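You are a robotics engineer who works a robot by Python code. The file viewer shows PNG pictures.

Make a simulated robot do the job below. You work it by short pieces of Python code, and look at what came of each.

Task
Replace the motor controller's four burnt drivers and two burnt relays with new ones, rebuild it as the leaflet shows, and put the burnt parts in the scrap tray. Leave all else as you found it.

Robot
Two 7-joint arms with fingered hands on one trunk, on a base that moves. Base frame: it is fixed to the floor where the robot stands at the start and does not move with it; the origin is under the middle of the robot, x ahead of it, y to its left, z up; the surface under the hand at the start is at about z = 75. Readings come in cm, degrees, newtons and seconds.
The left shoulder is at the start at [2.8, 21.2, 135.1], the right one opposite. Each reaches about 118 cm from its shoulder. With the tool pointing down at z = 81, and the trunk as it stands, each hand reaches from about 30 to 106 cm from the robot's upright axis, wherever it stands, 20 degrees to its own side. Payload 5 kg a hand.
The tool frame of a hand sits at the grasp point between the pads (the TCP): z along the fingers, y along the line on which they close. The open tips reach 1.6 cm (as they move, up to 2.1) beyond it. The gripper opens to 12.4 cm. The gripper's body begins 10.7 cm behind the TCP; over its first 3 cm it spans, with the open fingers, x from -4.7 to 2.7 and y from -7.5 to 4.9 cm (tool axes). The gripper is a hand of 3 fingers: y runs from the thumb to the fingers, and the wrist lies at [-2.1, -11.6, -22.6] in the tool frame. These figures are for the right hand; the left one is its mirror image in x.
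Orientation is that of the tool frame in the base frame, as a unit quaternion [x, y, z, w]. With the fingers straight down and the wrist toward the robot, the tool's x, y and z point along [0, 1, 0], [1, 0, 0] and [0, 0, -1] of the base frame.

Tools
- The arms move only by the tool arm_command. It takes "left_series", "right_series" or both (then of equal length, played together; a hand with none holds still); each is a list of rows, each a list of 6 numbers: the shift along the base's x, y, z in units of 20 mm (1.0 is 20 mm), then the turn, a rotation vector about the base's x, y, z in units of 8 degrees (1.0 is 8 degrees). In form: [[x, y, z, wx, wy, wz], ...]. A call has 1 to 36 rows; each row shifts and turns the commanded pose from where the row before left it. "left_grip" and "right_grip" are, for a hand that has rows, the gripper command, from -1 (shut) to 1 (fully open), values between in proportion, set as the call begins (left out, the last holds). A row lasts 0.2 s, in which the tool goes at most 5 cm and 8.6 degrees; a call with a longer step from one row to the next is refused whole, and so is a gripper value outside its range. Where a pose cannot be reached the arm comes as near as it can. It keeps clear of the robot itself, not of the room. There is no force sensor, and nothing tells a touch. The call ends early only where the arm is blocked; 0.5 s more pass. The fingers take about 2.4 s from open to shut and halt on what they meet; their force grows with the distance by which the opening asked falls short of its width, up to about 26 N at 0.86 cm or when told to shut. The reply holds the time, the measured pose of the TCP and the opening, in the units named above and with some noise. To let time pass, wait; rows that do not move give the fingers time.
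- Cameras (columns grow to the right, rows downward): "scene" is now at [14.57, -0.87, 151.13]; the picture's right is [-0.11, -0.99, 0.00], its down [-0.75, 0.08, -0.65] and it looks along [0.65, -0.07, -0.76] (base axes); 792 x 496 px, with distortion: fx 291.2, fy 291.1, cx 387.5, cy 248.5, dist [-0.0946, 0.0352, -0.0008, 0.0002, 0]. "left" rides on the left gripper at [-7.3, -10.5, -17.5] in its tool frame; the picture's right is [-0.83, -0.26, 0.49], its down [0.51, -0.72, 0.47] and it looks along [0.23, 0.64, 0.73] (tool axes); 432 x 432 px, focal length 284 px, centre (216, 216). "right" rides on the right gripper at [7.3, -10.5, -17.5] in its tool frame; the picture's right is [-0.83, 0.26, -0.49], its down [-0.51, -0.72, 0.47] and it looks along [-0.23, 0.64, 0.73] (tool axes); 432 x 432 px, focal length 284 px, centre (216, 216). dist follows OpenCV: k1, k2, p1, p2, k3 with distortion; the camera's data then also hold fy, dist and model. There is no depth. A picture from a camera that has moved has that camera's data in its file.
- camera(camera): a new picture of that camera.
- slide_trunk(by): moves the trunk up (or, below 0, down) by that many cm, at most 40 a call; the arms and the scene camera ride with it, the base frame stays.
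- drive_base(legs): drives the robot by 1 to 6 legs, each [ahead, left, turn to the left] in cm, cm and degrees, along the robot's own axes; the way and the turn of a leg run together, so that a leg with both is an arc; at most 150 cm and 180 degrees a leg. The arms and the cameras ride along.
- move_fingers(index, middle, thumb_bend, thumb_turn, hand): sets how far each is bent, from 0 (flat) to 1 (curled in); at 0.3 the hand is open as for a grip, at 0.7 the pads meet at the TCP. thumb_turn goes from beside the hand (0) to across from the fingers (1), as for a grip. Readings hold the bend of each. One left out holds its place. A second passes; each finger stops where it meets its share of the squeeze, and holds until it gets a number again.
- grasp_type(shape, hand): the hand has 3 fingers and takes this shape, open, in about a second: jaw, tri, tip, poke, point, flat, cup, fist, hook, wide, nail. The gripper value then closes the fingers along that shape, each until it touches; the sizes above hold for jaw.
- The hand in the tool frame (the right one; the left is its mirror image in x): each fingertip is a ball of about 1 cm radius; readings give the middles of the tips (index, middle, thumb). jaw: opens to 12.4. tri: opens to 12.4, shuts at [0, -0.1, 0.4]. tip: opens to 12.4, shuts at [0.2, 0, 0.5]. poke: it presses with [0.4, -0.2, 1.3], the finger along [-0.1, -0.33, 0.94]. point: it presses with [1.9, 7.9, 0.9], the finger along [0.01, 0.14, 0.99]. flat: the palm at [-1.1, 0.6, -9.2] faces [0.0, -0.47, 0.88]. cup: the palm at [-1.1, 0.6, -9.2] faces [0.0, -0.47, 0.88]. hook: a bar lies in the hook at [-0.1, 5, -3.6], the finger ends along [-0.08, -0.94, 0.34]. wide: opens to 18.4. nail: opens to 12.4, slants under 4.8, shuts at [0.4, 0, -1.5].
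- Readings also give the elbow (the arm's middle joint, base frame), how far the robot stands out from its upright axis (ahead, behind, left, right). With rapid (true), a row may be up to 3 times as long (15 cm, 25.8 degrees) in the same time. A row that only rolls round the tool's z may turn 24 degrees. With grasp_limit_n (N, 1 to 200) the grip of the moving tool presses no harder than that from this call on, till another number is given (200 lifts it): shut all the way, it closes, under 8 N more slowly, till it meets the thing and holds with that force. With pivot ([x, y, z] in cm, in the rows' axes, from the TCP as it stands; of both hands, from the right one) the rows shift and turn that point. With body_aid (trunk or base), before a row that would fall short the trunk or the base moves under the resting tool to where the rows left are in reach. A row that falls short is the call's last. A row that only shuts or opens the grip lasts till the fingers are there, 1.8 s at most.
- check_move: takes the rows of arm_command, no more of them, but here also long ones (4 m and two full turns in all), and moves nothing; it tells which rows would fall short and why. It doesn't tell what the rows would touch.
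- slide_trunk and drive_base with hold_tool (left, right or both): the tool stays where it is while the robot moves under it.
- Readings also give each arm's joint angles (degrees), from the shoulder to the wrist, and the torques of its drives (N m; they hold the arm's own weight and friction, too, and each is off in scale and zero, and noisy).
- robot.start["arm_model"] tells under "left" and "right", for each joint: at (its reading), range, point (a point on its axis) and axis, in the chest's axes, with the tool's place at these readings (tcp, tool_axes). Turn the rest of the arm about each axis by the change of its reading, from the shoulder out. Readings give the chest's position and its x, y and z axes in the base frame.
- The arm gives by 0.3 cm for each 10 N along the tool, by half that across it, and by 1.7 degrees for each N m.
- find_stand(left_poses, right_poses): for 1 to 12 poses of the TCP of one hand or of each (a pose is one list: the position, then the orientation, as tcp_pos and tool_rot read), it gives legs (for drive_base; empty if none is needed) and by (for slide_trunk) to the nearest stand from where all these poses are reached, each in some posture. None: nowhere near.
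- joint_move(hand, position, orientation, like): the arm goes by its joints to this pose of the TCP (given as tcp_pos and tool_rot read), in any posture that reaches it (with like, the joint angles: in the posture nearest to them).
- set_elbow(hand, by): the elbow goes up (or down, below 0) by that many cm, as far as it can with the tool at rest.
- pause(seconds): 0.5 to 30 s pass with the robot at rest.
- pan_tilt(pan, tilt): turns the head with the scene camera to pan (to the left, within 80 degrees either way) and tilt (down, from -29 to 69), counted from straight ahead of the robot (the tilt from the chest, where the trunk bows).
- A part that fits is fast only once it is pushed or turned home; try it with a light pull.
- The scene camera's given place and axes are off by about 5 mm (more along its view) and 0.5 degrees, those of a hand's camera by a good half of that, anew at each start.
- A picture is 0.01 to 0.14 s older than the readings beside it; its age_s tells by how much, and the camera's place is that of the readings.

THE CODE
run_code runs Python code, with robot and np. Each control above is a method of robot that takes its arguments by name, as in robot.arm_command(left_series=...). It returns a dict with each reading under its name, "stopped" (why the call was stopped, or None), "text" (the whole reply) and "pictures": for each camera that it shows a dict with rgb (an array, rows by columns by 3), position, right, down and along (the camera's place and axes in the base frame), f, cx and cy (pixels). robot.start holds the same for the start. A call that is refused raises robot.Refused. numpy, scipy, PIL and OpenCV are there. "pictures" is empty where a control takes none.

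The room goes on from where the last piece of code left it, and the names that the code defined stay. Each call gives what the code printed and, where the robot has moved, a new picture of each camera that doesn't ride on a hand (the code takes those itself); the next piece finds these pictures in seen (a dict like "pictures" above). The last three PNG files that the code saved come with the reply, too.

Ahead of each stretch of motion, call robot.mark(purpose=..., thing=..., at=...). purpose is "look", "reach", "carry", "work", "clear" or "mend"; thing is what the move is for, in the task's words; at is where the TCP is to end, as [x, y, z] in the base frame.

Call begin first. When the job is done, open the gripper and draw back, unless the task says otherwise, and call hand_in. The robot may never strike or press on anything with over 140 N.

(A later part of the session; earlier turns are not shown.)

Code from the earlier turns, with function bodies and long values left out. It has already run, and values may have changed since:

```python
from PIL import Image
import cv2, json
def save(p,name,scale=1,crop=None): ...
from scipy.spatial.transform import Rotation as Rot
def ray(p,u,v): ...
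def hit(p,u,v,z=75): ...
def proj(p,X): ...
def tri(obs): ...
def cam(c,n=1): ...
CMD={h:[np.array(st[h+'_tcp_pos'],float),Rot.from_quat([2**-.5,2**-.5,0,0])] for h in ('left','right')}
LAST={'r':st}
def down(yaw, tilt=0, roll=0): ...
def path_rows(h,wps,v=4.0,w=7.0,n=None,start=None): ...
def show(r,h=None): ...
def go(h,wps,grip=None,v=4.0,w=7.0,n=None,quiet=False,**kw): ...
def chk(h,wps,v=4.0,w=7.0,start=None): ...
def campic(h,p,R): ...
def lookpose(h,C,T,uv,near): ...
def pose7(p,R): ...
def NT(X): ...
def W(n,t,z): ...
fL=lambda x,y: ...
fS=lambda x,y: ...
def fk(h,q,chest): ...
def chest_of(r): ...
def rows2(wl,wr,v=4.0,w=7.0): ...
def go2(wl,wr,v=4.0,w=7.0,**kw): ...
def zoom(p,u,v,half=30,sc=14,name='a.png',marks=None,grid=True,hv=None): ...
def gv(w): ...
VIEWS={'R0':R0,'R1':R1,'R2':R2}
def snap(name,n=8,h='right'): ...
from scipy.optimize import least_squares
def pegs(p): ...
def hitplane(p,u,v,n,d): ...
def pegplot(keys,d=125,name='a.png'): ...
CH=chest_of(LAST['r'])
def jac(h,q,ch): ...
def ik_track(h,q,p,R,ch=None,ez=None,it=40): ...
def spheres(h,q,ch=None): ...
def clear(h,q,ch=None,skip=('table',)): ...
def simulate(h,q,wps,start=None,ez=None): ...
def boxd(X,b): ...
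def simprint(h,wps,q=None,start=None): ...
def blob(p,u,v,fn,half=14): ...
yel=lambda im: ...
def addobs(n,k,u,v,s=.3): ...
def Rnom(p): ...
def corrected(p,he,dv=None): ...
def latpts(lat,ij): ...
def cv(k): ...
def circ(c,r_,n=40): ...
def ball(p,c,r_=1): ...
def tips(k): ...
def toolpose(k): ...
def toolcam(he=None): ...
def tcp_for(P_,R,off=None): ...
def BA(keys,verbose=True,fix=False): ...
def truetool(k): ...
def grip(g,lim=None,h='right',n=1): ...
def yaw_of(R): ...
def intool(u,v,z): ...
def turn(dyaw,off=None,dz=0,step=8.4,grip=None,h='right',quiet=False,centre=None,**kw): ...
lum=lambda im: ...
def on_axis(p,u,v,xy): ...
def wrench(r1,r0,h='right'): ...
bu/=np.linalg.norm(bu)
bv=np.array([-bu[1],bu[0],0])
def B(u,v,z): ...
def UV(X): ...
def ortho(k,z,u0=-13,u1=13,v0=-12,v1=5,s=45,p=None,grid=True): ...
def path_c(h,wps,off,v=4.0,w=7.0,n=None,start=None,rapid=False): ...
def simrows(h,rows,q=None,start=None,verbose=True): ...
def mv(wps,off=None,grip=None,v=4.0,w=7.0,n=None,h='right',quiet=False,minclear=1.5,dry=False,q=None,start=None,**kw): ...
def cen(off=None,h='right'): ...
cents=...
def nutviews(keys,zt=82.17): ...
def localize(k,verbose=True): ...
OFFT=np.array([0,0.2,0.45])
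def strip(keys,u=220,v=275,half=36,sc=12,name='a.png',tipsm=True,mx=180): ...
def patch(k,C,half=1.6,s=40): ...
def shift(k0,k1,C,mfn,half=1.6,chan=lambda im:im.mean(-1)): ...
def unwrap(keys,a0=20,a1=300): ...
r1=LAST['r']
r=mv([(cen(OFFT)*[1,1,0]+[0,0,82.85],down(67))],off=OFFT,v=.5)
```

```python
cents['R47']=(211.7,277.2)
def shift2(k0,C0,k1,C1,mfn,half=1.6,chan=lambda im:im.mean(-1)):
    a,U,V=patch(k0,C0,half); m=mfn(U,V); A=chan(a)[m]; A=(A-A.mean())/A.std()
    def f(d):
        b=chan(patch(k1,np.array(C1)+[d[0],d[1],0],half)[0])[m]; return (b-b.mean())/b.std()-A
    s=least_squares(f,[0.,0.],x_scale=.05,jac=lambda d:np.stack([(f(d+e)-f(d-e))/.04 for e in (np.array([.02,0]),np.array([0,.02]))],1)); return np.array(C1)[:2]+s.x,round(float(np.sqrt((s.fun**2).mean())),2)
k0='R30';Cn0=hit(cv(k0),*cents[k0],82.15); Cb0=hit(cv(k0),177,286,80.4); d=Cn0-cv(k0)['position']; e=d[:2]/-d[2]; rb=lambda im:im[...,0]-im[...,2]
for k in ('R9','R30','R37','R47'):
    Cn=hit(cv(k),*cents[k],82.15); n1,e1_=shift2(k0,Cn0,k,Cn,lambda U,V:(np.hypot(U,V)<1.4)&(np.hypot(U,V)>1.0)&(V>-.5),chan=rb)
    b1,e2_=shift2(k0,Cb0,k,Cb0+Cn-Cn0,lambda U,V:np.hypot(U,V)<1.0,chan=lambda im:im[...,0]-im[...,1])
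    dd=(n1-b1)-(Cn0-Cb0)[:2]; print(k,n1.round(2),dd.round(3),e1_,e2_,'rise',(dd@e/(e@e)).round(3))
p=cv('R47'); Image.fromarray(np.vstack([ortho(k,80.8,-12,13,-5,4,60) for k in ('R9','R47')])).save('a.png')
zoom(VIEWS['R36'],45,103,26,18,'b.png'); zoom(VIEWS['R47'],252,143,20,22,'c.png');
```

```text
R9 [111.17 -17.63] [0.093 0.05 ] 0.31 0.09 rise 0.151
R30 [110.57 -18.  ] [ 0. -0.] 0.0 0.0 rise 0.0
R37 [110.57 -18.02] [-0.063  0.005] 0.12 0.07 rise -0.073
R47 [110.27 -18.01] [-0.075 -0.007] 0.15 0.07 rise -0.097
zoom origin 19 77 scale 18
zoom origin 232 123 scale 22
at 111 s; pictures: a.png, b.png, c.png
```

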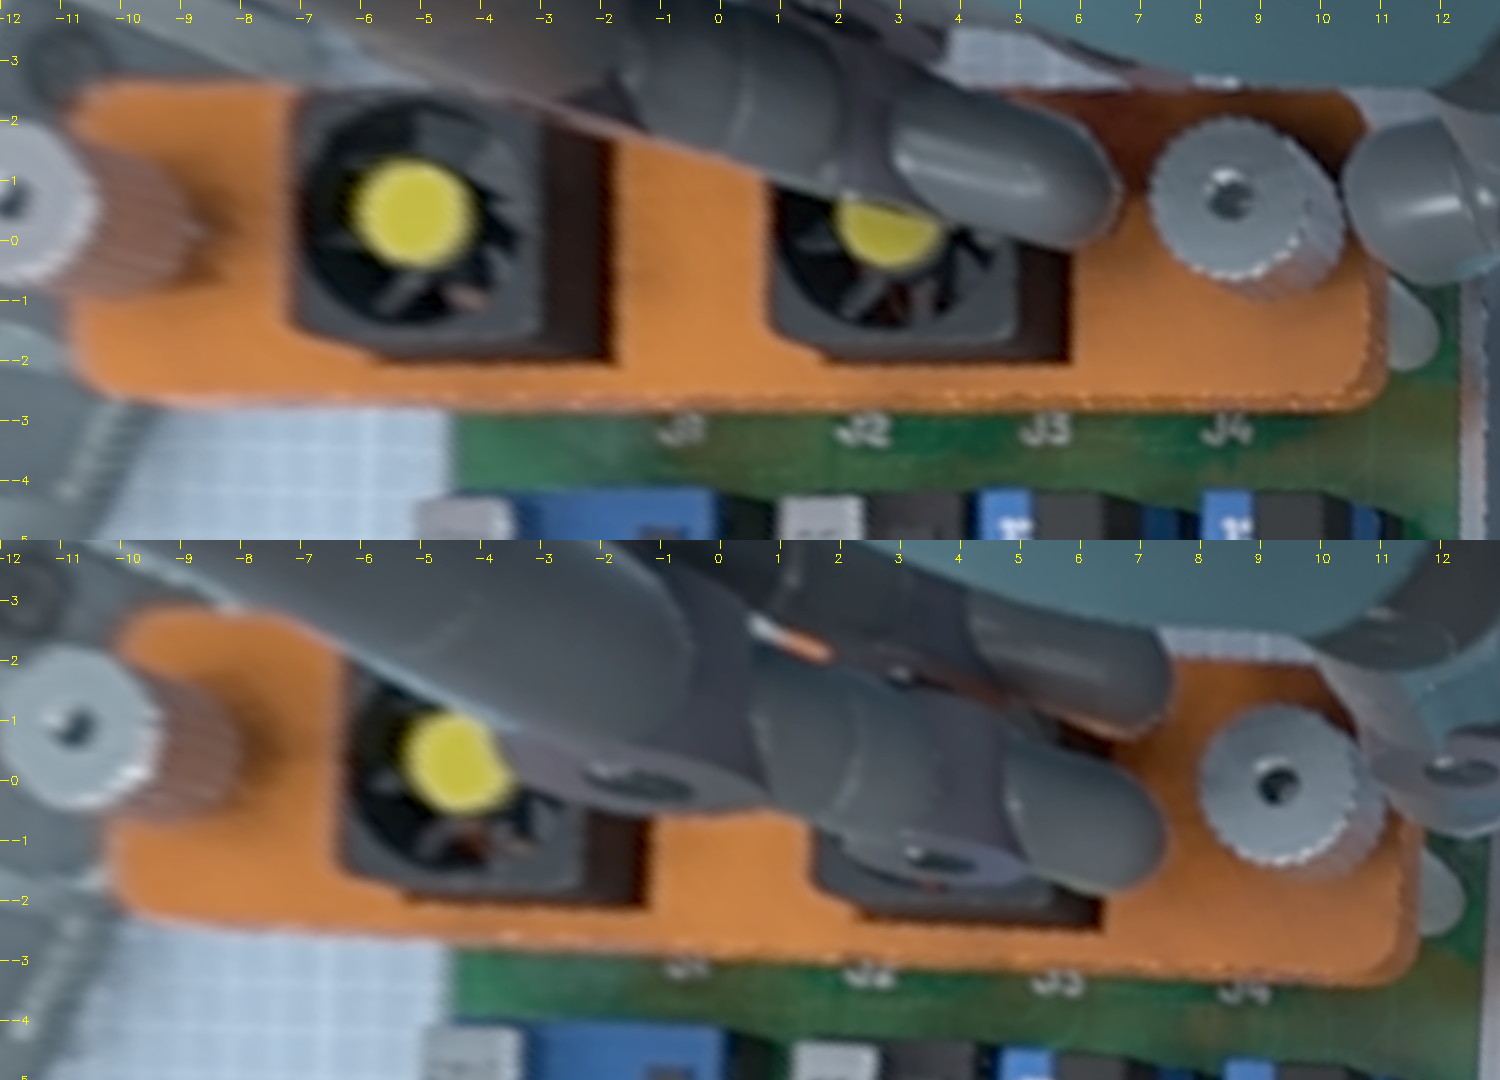

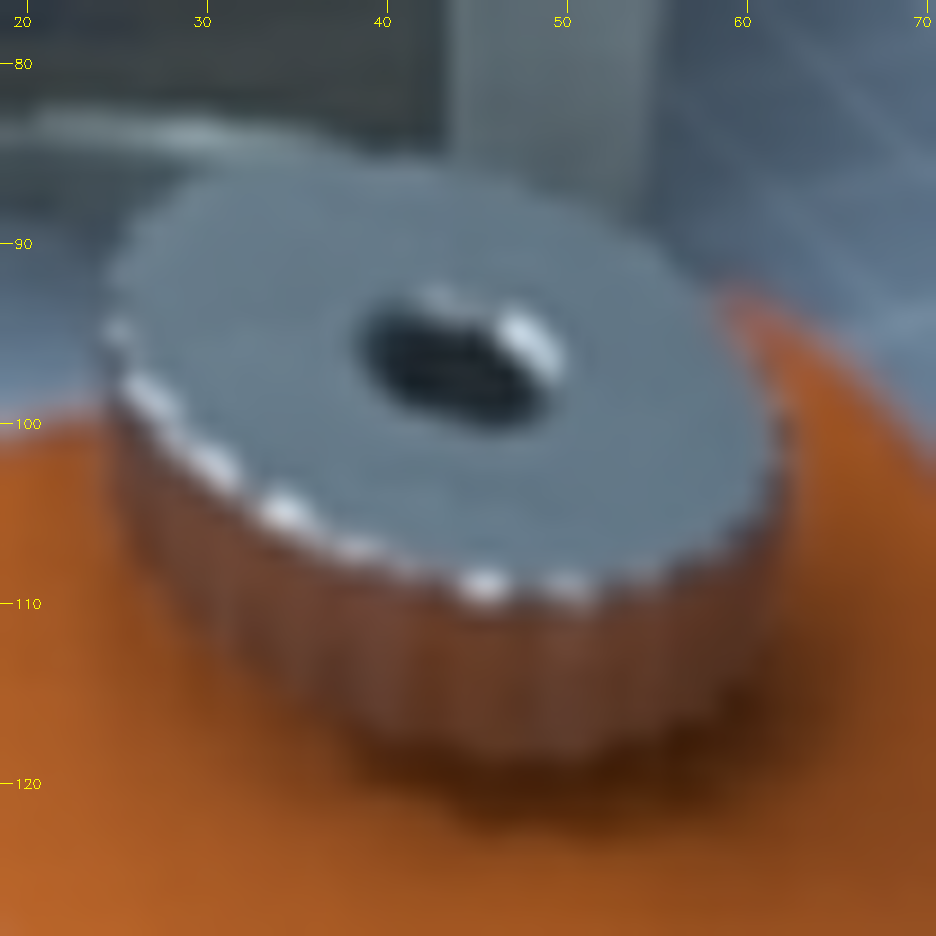

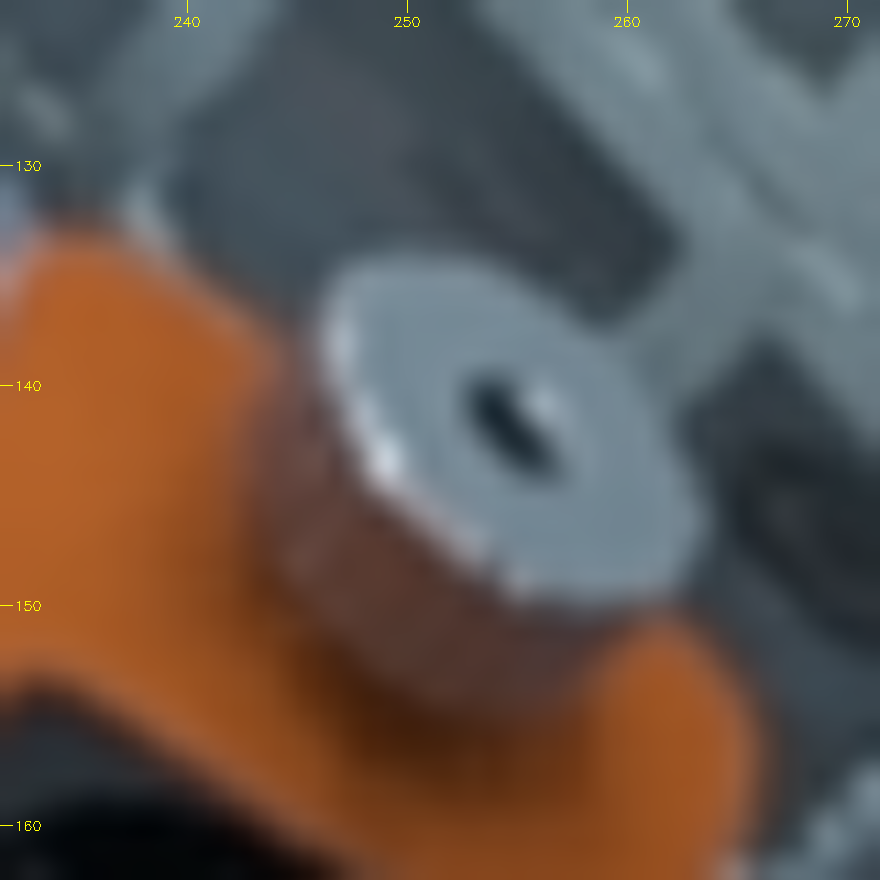

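```python
c=np.array([110.29,-18.0,0])-[.08,.05,0]
OFFT2=np.array([-.08,0.2,.45])
robot.mark(purpose='work',thing='right nut of the fan bridge',at=tcp_for(c+[0,0,82.6],down(-30),OFFT2).tolist())
r=mv([(c+[0,0,81.8],down(67))],off=OFFT2,v=.6); r0=r
r=grip(-1,20); print(r['right_joint torques'])
r=mv([(cen(OFFT2),None)],off=OFFT2,n=2); print(r['right_fingertips']); r1=r
snap('R48')
r=turn(-16,OFFT2,dz=.75,quiet=True); print(r['right_tcp_pos'],CMD['right'][0].round(2),r['right_fingertips'],r['right_joint torques'])
snap('R49')
r=turn(-50,OFFT2,dz=.05); print(r['right_fingertips'])
snap('R50')
strip(['R48','R49','R50'],212,273,36,9,tipsm=False)
```

```text
sim rows 2 min clear (8.9, 'wall', 2) at 0 ikerr 0.0 limit margin [104.  69.  92.  50.  60.  48.  94.] end q [ 65.  46. -55.  52. 104. -67. -78.] elbow [ 69.7  -0.1 115. ]
right t 112.1 tcp [110.18, -18.31, 82.41] err [ 0.12 -0.11  0.16] [-0.  -0.1  0.2] w 3.16 elbow [64.6, -26.65, 115.0] q [65.5, 45.9, -55.2, 51.7, 103.5, -67.2, -78.3]
   tips [1.19, 2.55, 0.48] [0.04, -2.73, 0.4] tq [30.13, 16.35, 12.88, 5.57, 1.06, -0.36, 0.27]
grip 113.5 1.56 [[1.33, 1.54, 0.53], [-1.29, 1.65, 0.5], [-0.03, -1.88, 0.27]] [110.24, -18.1, 82.39] None
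[31.4, 18.45, 13.1, 4.9, 0.67, -0.21, 0.27]
sim rows 2 min clear (9.1, 'wall', 2) at 0 ikerr 0.0 limit margin [105.  69.  92.  50.  60.  48.  94.] end q [ 65.  46. -55.  52. 104. -67. -78.] elbow [ 69.7  -0.1 114.9]
right t 114.0 tcp [110.23, -18.12, 82.38] err [0.17 0.08 0.13] [ 0.1 -0.   0.2] w 1.5 elbow [64.65, -26.4, 115.06] q [65.5, 45.9, -55.1, 51.6, 103.6, -67.2, -78.3]
   tips [1.33, 1.54, 0.53] [0.1, -1.84, 0.35] tq [31.64, 17.92, 13.6, 4.52, 0.91, -0.33, 0.18]
[[1.33, 1.54, 0.53], [-1.29, 1.65, 0.5], [0.1, -1.84, 0.35]]
[110.07, -18.13, 82.48] [110.02 -18.16  83.  ] [[1.33, 1.54, 0.53], [-1.29, 1.65, 0.5], [0.02, -1.84, 0.28]] [37.51, 23.36, 21.66, 6.32, 1.95, 0.14, 0.47]
right t 116.6 tcp [110.31, -18.01, 83.25] err [ 0.3  -0.04  0.2 ] [-0.1 -0.4 -0.2] w 1.08 elbow [57.45, -32.62, 116.63] q [59.9, 57.1, -61.6, 81.7, 51.4, -43.3, 29.4]
   tips [1.08, 1.01, 0.27] [0.01, -1.01, 0.04] tq [26.26, 19.88, 16.73, 4.78, 0.45, 0.27, 0.36]
[[1.08, 1.01, 0.27], [-1.26, 1.45, 0.42], [0.01, -1.01, 0.04]]
zoom origin 176 237 scale 9
zoom origin 176 237 scale 9
zoom origin 176 237 scale 9
at 117 s; pictures: scene, a.png
```

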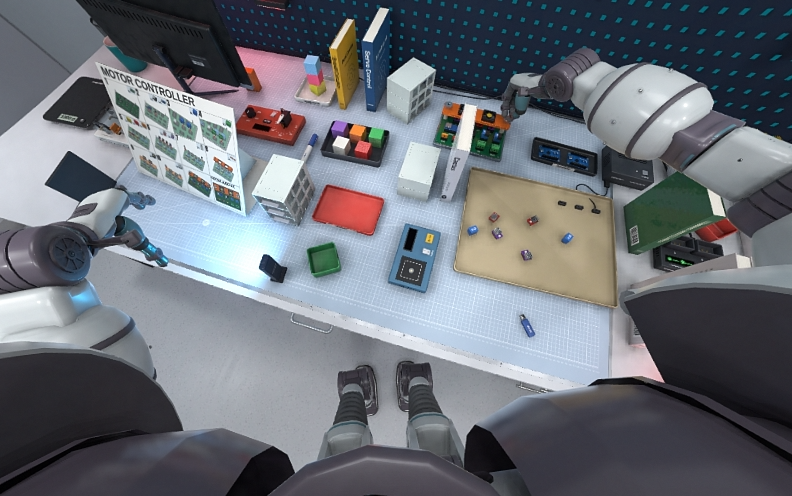

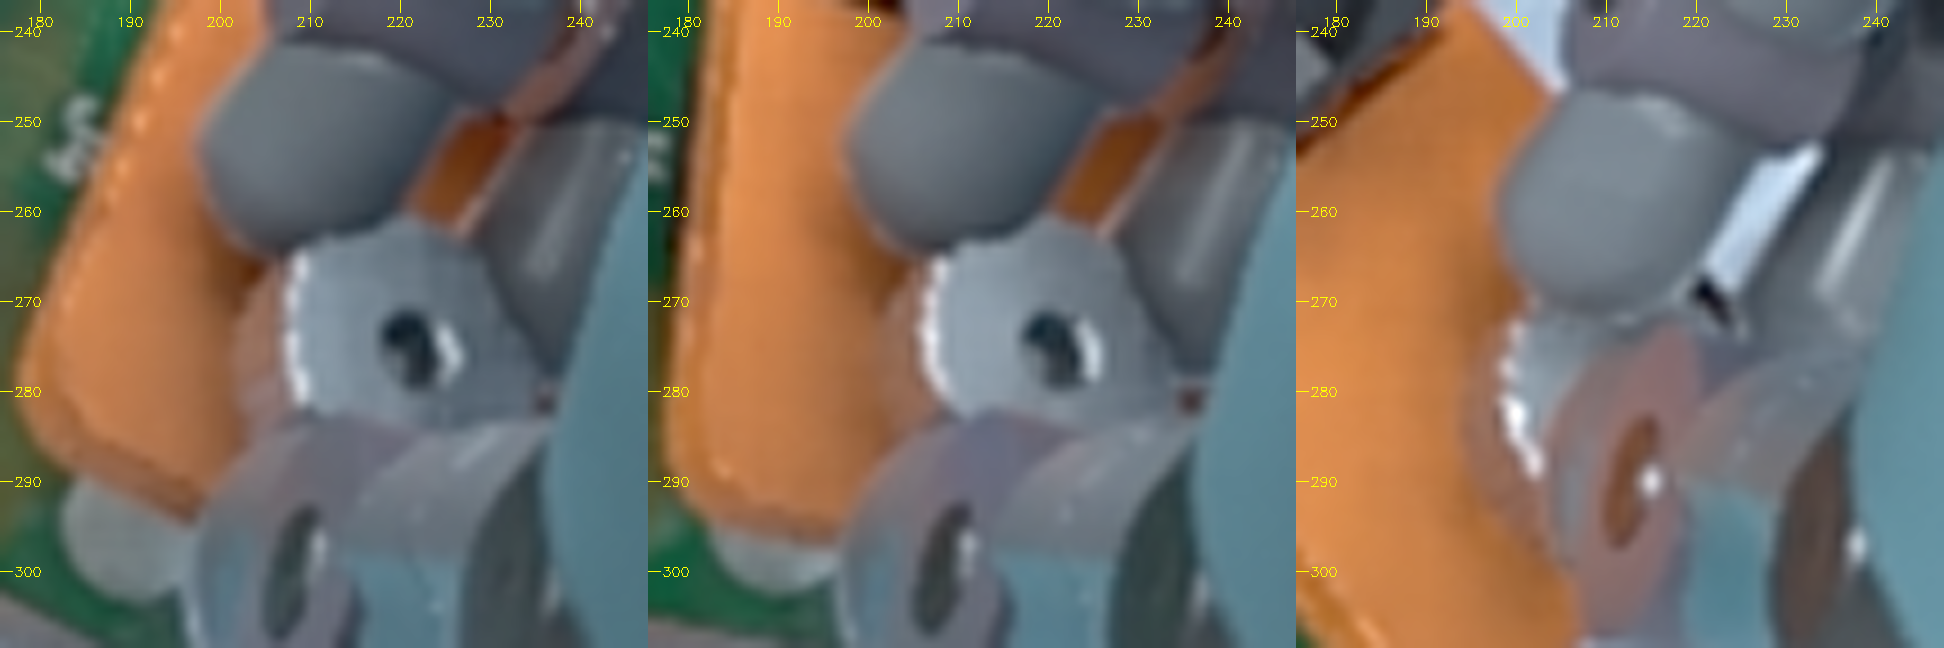

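```python
cents.update(R45=(218.0,269.7),R46=(218.6,269.8),T6=(218,270),R44=(219.4,272.3),R43=(220.6,273.3),R48=(221.7,275.3),R49=(220.7,275.5),T0=(219.5,271))
for k in ('R48','R49','R50','T6','T0','R43'): localize(k,False)
tiles=[]
for k in ['R43','R44','T0','T6','R45','R46','R47','R48','R49','R37']:
    p=cv(k); C=hit(p,*cents[k],82.15)
    s=90;g=np.arange(-2.1,2.1,1/s);U,V=np.meshgrid(g,-np.arange(-2,3.6,1/s)); X=C+U[...,None]*bu+V[...,None]*bv
    uv=proj(p,X.reshape(-1,3)).reshape(U.shape+(2,)).astype(np.float32)
    im=cv2.remap(p['rgbf'],uv[...,0],uv[...,1],cv2.INTER_LANCZOS4); im=(255*np.clip(im/170,0,1)**.6).astype(np.uint8).copy()
    cv2.circle(im,(189,180),int(1.2*s),(255,255,0),1)
    cv2.putText(im,k,(5,20),0,.7,(255,255,0),2); tiles.append(im)
Image.fromarray(np.vstack([np.hstack(tiles[i:i+5]) for i in range(0,10,5)])).save('a.png')
for k in ('R48','R49','R50'): print(k,VIEWS[k]['r']['right_joint torques'])
```

```text
R48 [31.64, 17.92, 13.6, 4.52, 0.91, -0.33, 0.18]
R49 [37.51, 23.36, 21.66, 6.32, 1.95, 0.14, 0.47]
R50 [26.26, 19.88, 16.73, 4.78, 0.45, 0.27, 0.36]
at 117 s; pictures: a.png
```

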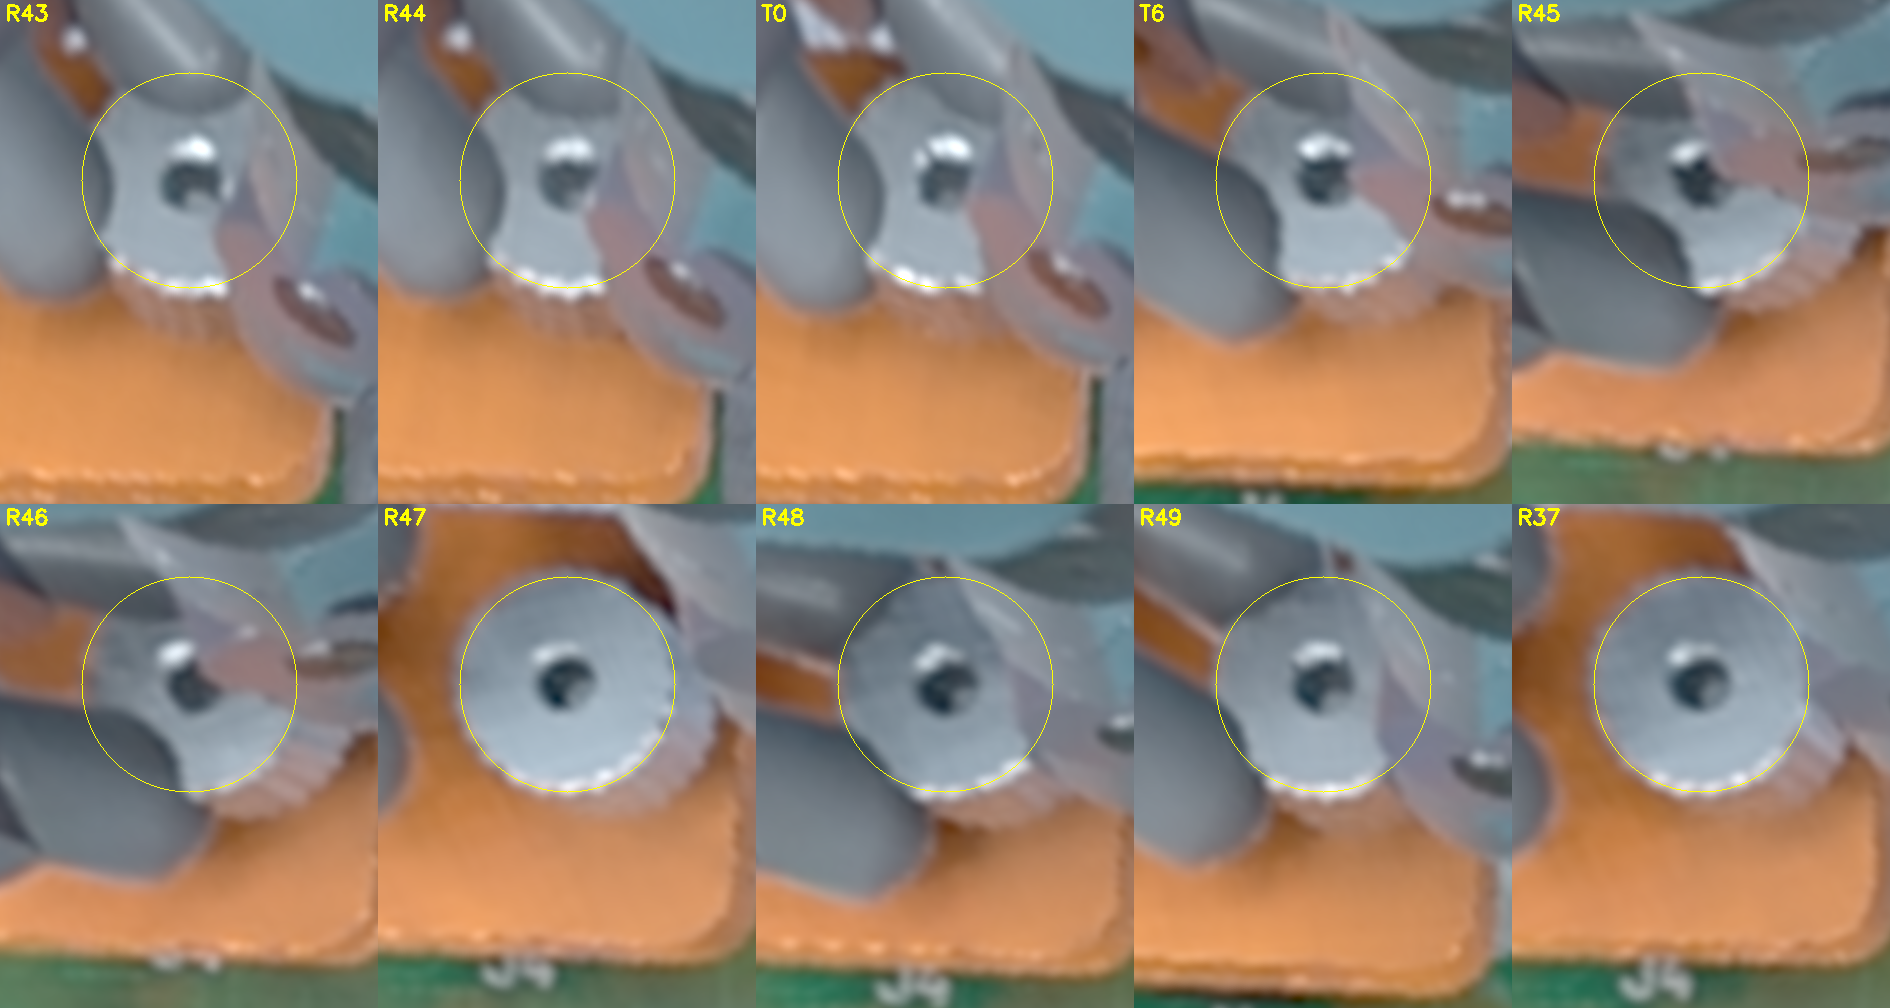

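```python
r=grip(gv(3.2))
snap('R51'); p=localize('R51'); print(hit(p,*blob(p,*proj(p,(112.5,-12.7,81.67)),yel,20),81.67))
r=mv([(c+[-.03,0,81.8],down(1))],off=OFFT2,v=.6); r0=r
snap('R52')
r=grip(-1,18); print(r['right_joint torques'])
r=turn(-30,OFFT2); print(r['right_fingertips']); snap('R53')
r=turn(-41,OFFT2); print(r['right_fingertips']); snap('R54')
r=grip(gv(3.2)); snap('R55',24); localize('R55')
strip(['R52','R53','R54','R55'],216,273,26,9,tipsm=False)
```

```text
grip 118.4 3.08 [[1.21, 2.54, 0.52], [-1.24, 2.59, 0.51], [0.02, -2.7, 0.38]] [110.22, -17.9, 83.03] None
R51 pegs 21 rms 0.65 dv [ 0.09 -0.05 -0.09  0.02  0.02  0.1 ] true [110.07 -18.01  83.11] true-cmd [ 0.06 -0.04  0.06] [-0.01  0.21  0.07]
[112.61576588 -12.83797844  81.67      ]
sim rows 2 min clear (6.6, 'book', 14) at 1 ikerr 0.0 limit margin [110.  80.  85.  63. 113.  72. 143.] end q [ 59.  57. -62.  81.  51. -43.  29.] elbow [ 65.4  -8.2 116.2]
right t 119.3 tcp [109.92, -17.93, 82.45] err [-0.06  0.04  0.2 ] [ 0.  -0.2  0.1] w 3.08 elbow [57.55, -32.15, 116.04] q [59.2, 56.7, -61.6, 81.1, 51.2, -42.7, 29.2]
   tips [1.29, 2.48, 0.47] [0.02, -2.7, 0.38] tq [26.21, 21.2, 16.67, 4.31, 0.07, 0.15, 0.32]
grip 120.5 1.46 [[1.21, 1.29, 0.37], [-1.27, 1.55, 0.38], [0.13, -1.37, 0.21]] [109.94, -17.84, 82.41] None
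[26.61, 22.44, 17.15, 4.04, -0.44, 0.44, 0.17]
right t 122.0 tcp [110.17, -17.81, 82.35] err [0.13 0.07 0.1 ] [ 0.1 -0.1  0.1] w 1.12 elbow [58.69, -30.3, 113.32] q [57.0, 52.5, -57.7, 84.4, 30.4, -61.9, 66.5]
   tips [1.26, 1.16, 0.38] [0.15, -1.3, 0.24] tq [29.18, 25.69, 18.76, 4.4, -1.3, -0.42, 0.21]
[[1.26, 1.16, 0.38], [-1.26, 1.5, 0.38], [0.15, -1.3, 0.24]]
right t 123.6 tcp [110.31, -17.81, 82.37] err [0.12 0.02 0.12] [ 0.4 -0.3 -0.2] w 0.99 elbow [63.54, -24.42, 110.07] q [58.3, 42.1, -53.1, 77.5, 21.9, -89.8, 97.5]
   tips [1.26, 1.16, 0.38] [-0.01, -1.4, 0.27] tq [26.86, 21.95, 13.28, 3.19, -0.62, -2.06, -0.12]
[[1.26, 1.16, 0.38], [-1.26, 1.5, 0.38], [-0.01, -1.4, 0.27]]
grip 124.9 3.1 [[1.21, 2.66, 0.55], [-1.24, 2.61, 0.52], [0.02, -2.61, 0.31]] [110.12, -17.8, 82.35] None
R55 pegs 52 rms 0.21 dv [-0.03  0.04 -0.05 -0.15  0.07 -0.14] true [110.18 -17.85  82.39] true-cmd [-0.   -0.01  0.14] [ 0.23  0.09 -0.25]
zoom origin 190 247 scale 9
zoom origin 190 247 scale 9
zoom origin 190 247 scale 9
zoom origin 190 247 scale 9
at 125 s; pictures: scene, a.png
```

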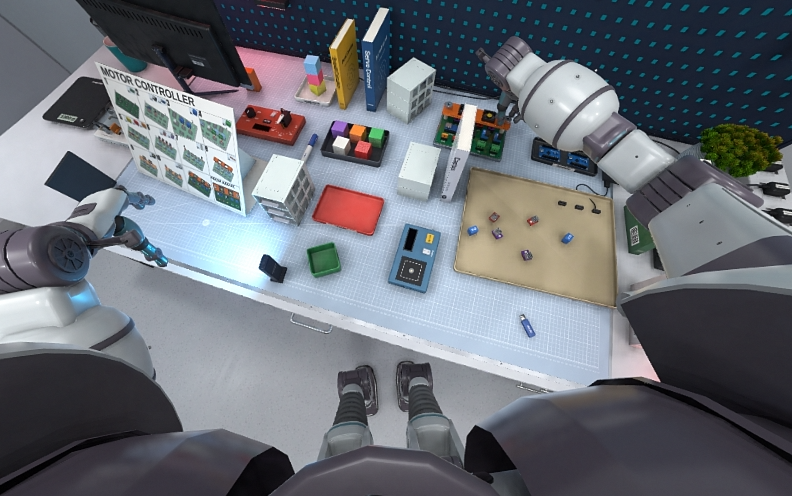

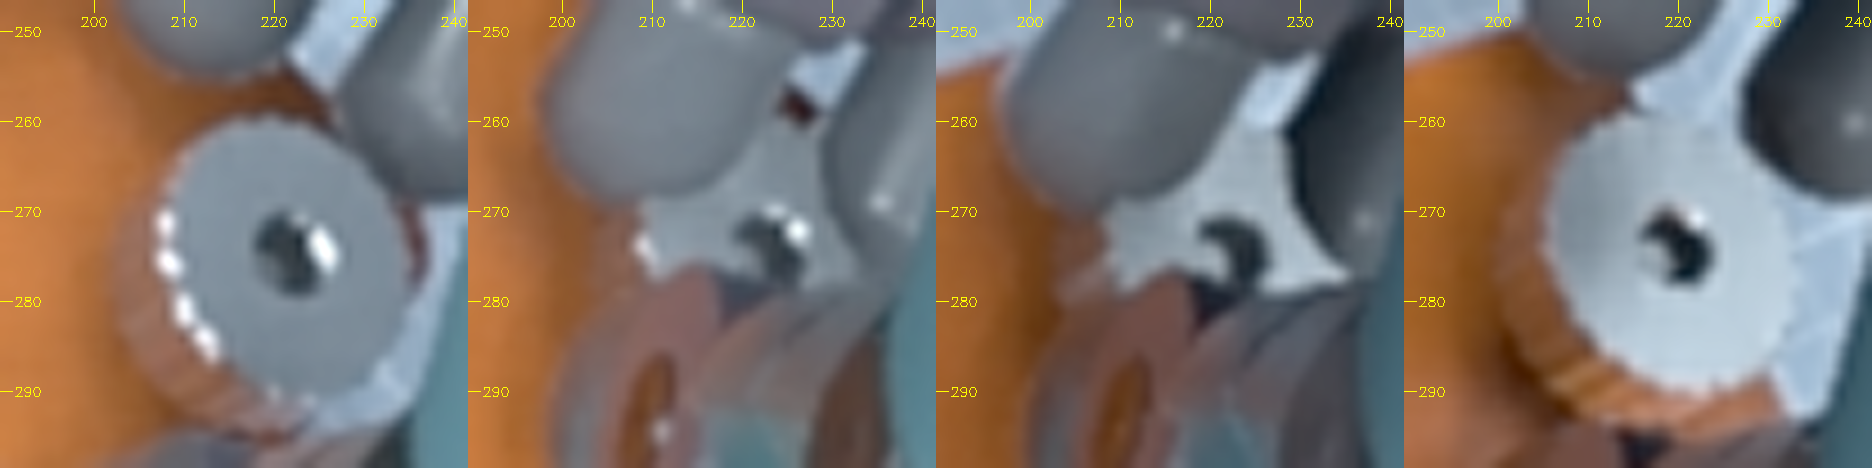

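```python
p=cv('R55'); nr=hit(p,219.3,274.3,82.15); fr=hit(p,*blob(p,*proj(p,(112.5,-12.7,81.67)),yel,22),81.67); print(nr,fr)
d=(nr-fr)*[1,1,0]; d/=np.linalg.norm(d); nl=nr-18.75*d; print(nl,NT(nl))
def spheres(h,q,ch=None):
    p,R,pts,axs=fk(h,q,ch or CH); el=pts[3];wr=pts[5];u=(el-wr)/np.linalg.norm(el-wr); sx=1 if h=='right' else -1
    S=[(wr+axs[5]*k,4.2) for k in (-2.5,0,2.5)]+[(wr+u*s,r_) for s,r_ in [(6,4.5),(10,5),(14,6.3),(18,6.8),(22,6.6),(27,5.2),(33,5),(39,5.5),(44,7)]]
    S+=[(el+(pts[1]-el)*f,6.5) for f in (.2,.4)]
    S+=[(p+R@np.array(v)*1.0,r_) for v,r_ in [((7.3*sx,-10.5,-17.5),2.6),((4*sx,-10.5,-20),2.2),((-1.5*sx,-7,-17),4.2),((-1*sx,-2,-12),4.0),((-.5*sx,2.3,-8),2.9),((0,-4.6,-8),2.3),((0,-4.2,-4.5),1.6),((0,3.8,-4.5),1.6)]]
    return np.array([s[0] for s in S]),np.array([s[1] for s in S])
for y in (-45,-25,-5,15,35,55):
    print(y,end=' '); mv([(nr+[0,0,2.5],None),(nl+[0,0,2.5],down(y)),(nl-[0,0,.35],down(y))],off=OFFT2,dry=True)
```

```text
[110.3544866  -18.00990878  82.15      ] [112.59216464 -12.82036549  81.67      ]
[117.77854174  -0.79230427  82.15      ] [109.3  44.   82.2]
-45 sim rows 9 min clear (1.8, 'book', 5) at 8 ikerr 0.0 limit margin [105.  54.  87.  64. 141.  23.  75.] end q [ 64.  31. -60.  72.  20. -80.  83.] elbow [ 70.5  11.9 109.5]
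-25 sim rows 10 min clear (2.6, 'book', 0) at 9 ikerr 0.0 limit margin [105.  58.  86.  63. 138.  23.  75.] end q [ 64.  35. -61.  76.  25. -68.  67.] elbow [ 70.1   8.  110.3]
-5 sim rows 12 min clear (2.5, 'book', 0) at 11 ikerr 0.0 limit margin [105.  62.  85.  62. 128.  23.  75.] end q [ 64.  39. -62.  76.  35. -55.  46.] elbow [ 70.1   5.3 111.6]
15 sim rows 15 min clear (2.2, 'cab2', 21) at 13 ikerr 0.0 limit margin [103.  64.  83.  61. 110.  23.  75.] end q [ 66.  41. -64.  72.  54. -45.  17.] elbow [ 70.6   4.2 113.1]
35 sim rows 18 min clear (1.7, 'cab2', 21) at 16 ikerr 0.01 limit margin [101.  63.  83.  61.  88.  23.  75.] end q [ 68.  40. -64.  66.  76. -45. -19.] elbow [ 71.3   5.2 113.8]
55 sim rows 21 min clear (1.6, 'cab2', 21) at 18 ikerr 0.01 limit margin [100.  59.  83.  53.  72.  23.  75.] end q [ 69.  36. -61.  55.  92. -54. -52.] elbow [ 72.2   8.5 113.7]
at 125 s; pictures: none, as the robot has not moved
```

```python
import inspect
S=cam('scene',8); save(S,'s.png',2)
R_=cam('right',8); save(R_,'r.png',2)
L_=cam('left',8); save(L_,'l.png',2)
print(list(VIEWS.keys()))
```

```text
['R0', 'R1', 'R2', 'R3', 'R4', 'R5', 'R6', 'R7', 'R8', 'R9', 'R10', 'R11', 'R12', 'R13', 'R14', 'R15', 'R16', 'R17', 'R18', 'R19', 'R20', 'R21', 'R22', 'R23', 'R24', 'R25', 'R26', 'R27', 'R28', 'R29', 'R30', 'R31', 'R32', 'R33', 'R34', 'R35', 'R36', 'R37', 'R38', 'R39', 'R40', 'R41', 'R42', 'R43', 'R44', 'T0', 'T1', 'T2', 'T3', 'T4', 'T5', 'T6', 'R45', 'R46', 'R47', 'R48', 'R49', 'R50', 'R51', 'R52', 'R53', 'R54', 'R55']
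at 125 s; pictures: s.png, r.png, l.png
```

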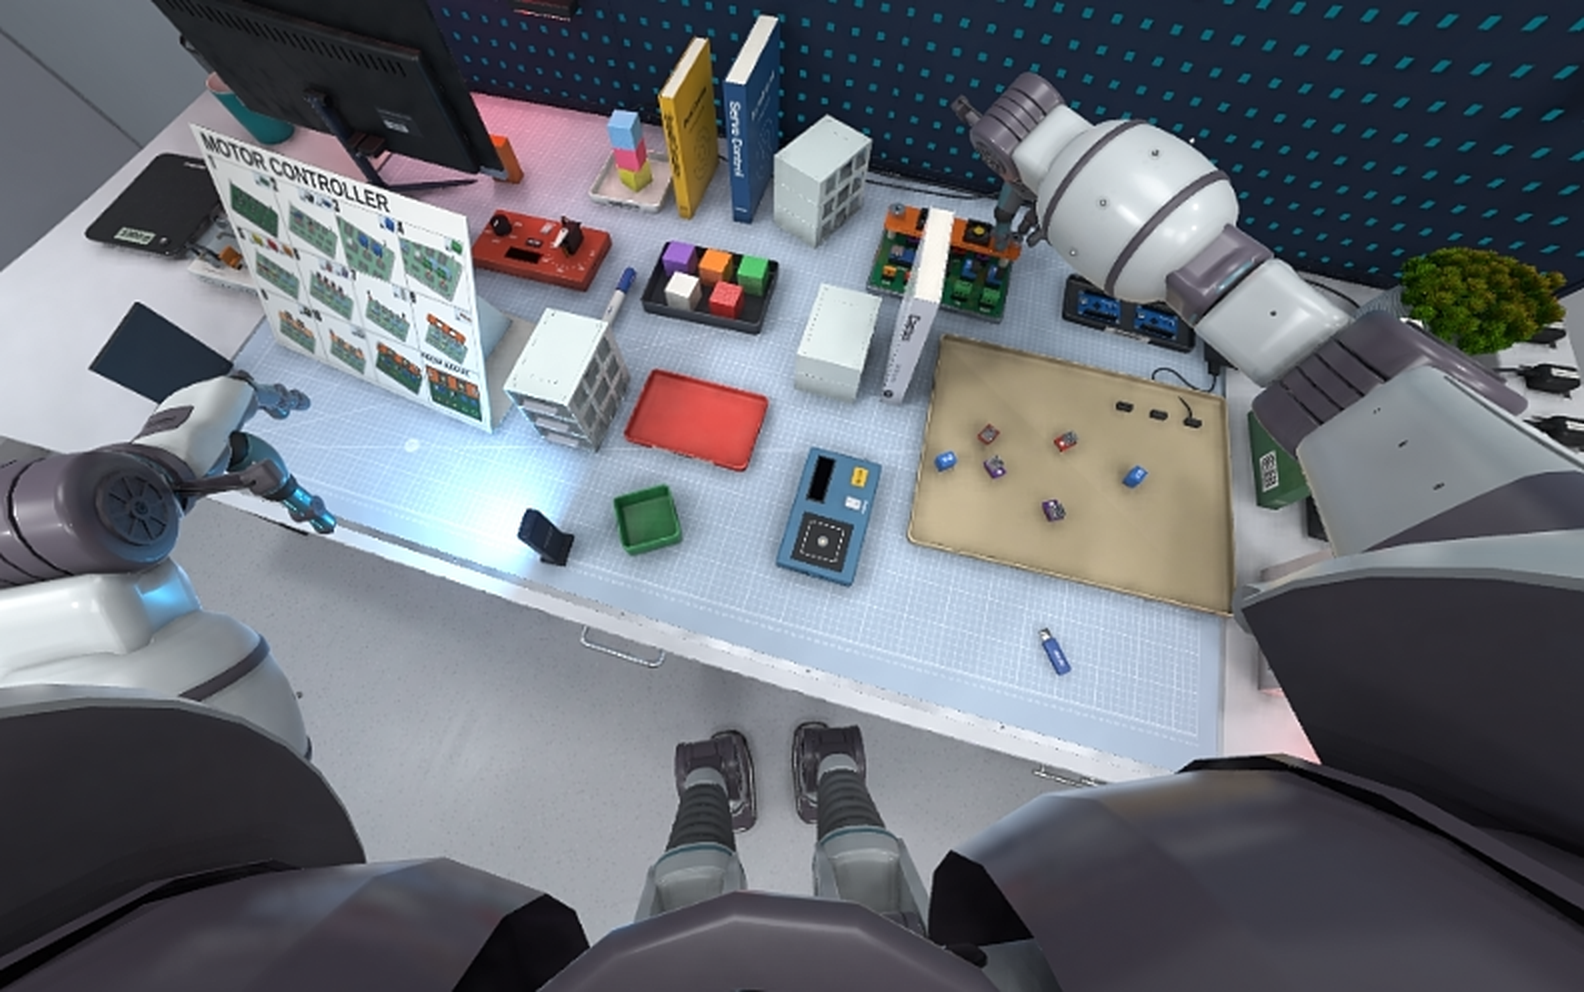

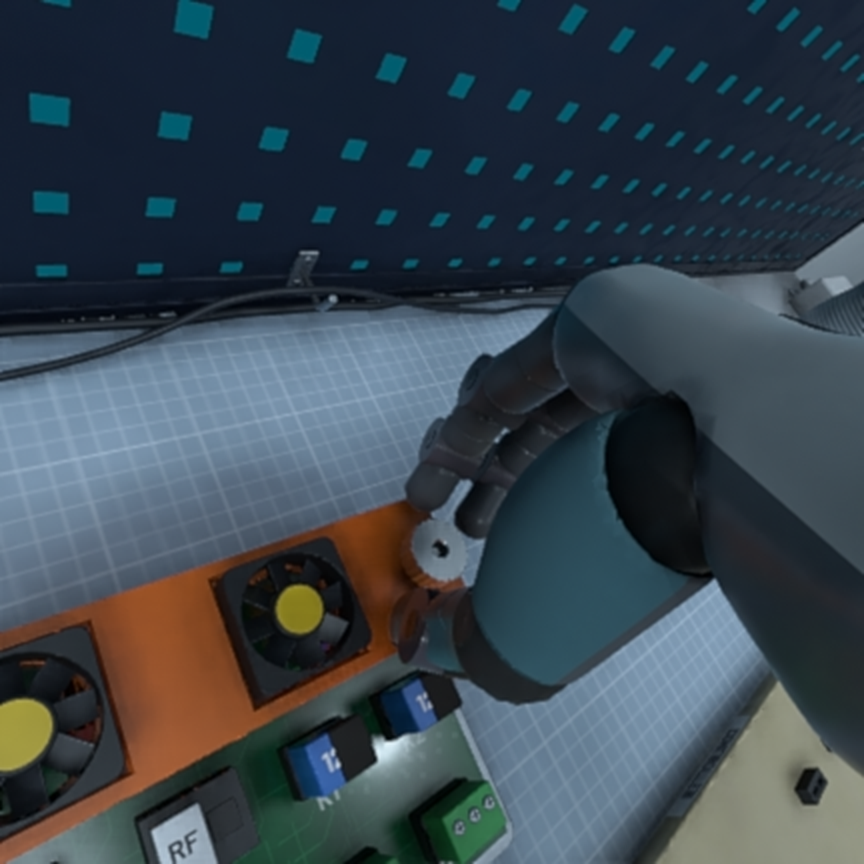

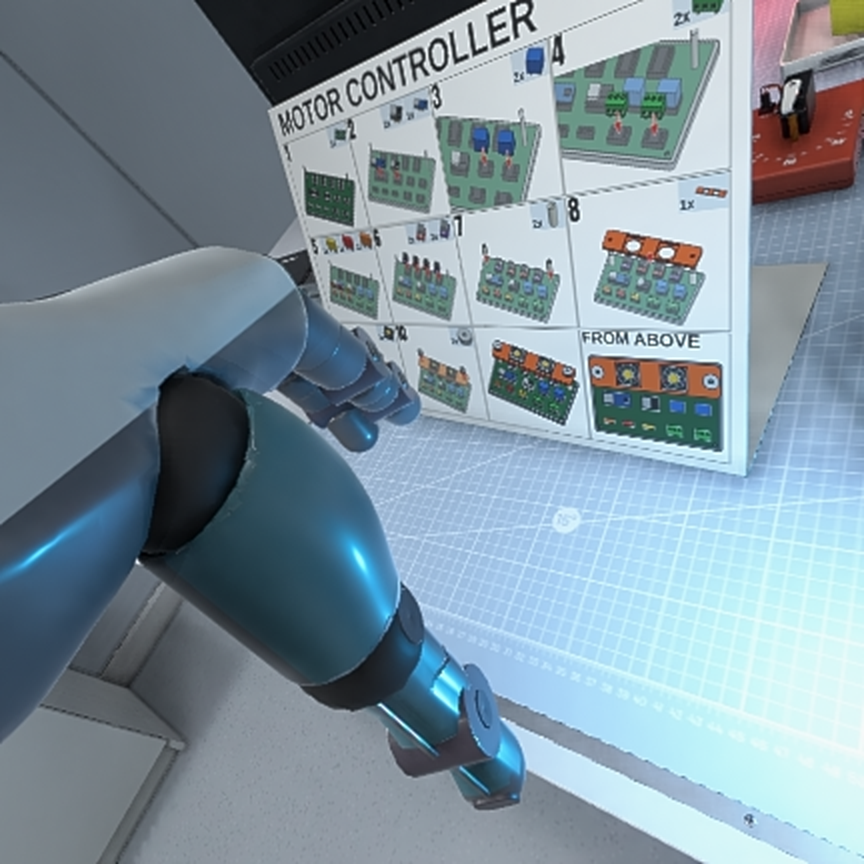

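```python
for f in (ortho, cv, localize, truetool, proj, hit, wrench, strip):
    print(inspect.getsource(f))
for k,p in VIEWS.items():
    r=p['r']; 
    print(k, r['t'], np.round(r['right_tcp_pos'],2), round(yaw_of(Rot.from_quat(r['right_tool_rot'])),1), r['right_shape'], r['right_grip_width'], r['right_joint torques'][4:])
```

```text
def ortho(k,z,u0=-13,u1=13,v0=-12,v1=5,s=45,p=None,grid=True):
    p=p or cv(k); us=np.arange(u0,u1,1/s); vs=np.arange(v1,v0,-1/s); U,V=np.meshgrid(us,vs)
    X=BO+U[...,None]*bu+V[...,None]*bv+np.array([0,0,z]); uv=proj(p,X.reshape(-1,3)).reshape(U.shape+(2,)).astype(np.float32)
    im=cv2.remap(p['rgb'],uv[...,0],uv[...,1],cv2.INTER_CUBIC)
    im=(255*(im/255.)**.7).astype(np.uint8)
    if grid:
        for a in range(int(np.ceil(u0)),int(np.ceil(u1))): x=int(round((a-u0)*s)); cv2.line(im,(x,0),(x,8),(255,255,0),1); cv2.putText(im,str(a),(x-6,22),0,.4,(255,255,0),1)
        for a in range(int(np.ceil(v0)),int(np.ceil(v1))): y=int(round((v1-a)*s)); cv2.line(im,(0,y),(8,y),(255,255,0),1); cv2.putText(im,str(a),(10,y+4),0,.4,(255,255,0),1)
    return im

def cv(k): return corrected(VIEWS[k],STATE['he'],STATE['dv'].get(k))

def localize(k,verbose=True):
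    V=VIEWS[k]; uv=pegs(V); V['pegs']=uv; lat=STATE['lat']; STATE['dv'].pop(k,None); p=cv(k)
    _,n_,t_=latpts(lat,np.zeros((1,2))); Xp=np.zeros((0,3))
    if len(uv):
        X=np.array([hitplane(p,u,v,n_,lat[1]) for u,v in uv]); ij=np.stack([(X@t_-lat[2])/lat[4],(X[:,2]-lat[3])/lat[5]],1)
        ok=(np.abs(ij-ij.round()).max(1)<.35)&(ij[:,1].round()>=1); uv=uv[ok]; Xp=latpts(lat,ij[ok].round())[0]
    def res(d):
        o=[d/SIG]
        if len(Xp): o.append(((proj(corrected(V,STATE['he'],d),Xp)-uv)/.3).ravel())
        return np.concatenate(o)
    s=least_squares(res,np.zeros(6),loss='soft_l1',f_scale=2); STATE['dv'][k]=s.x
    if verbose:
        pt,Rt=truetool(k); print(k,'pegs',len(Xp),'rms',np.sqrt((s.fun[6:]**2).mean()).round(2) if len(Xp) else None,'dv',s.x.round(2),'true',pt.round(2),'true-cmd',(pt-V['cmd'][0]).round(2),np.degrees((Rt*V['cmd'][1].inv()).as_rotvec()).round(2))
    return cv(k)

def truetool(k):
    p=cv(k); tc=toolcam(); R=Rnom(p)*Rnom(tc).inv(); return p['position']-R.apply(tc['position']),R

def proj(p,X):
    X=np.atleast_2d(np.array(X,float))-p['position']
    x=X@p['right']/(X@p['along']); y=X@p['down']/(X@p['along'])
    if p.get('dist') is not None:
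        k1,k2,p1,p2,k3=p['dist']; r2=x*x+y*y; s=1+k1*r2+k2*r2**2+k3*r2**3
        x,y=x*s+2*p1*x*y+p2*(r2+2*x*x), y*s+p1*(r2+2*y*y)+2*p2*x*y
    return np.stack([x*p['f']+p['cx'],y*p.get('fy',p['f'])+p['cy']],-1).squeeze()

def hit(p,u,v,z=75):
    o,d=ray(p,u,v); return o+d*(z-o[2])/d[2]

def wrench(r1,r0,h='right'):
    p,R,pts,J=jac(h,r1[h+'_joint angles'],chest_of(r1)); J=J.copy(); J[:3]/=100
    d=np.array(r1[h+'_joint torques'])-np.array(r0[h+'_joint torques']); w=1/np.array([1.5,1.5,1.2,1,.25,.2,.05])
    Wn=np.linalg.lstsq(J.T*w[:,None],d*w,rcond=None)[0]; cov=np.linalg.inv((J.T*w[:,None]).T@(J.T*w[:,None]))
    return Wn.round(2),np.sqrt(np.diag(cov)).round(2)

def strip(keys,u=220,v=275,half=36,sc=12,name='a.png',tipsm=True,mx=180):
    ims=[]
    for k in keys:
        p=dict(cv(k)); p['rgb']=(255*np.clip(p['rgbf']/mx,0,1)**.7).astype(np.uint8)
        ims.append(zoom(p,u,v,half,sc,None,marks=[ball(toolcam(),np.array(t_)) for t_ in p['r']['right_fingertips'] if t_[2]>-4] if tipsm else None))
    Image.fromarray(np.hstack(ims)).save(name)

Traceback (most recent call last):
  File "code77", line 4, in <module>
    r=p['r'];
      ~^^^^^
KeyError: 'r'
at 125 s; pictures: none, as the robot has not moved
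```

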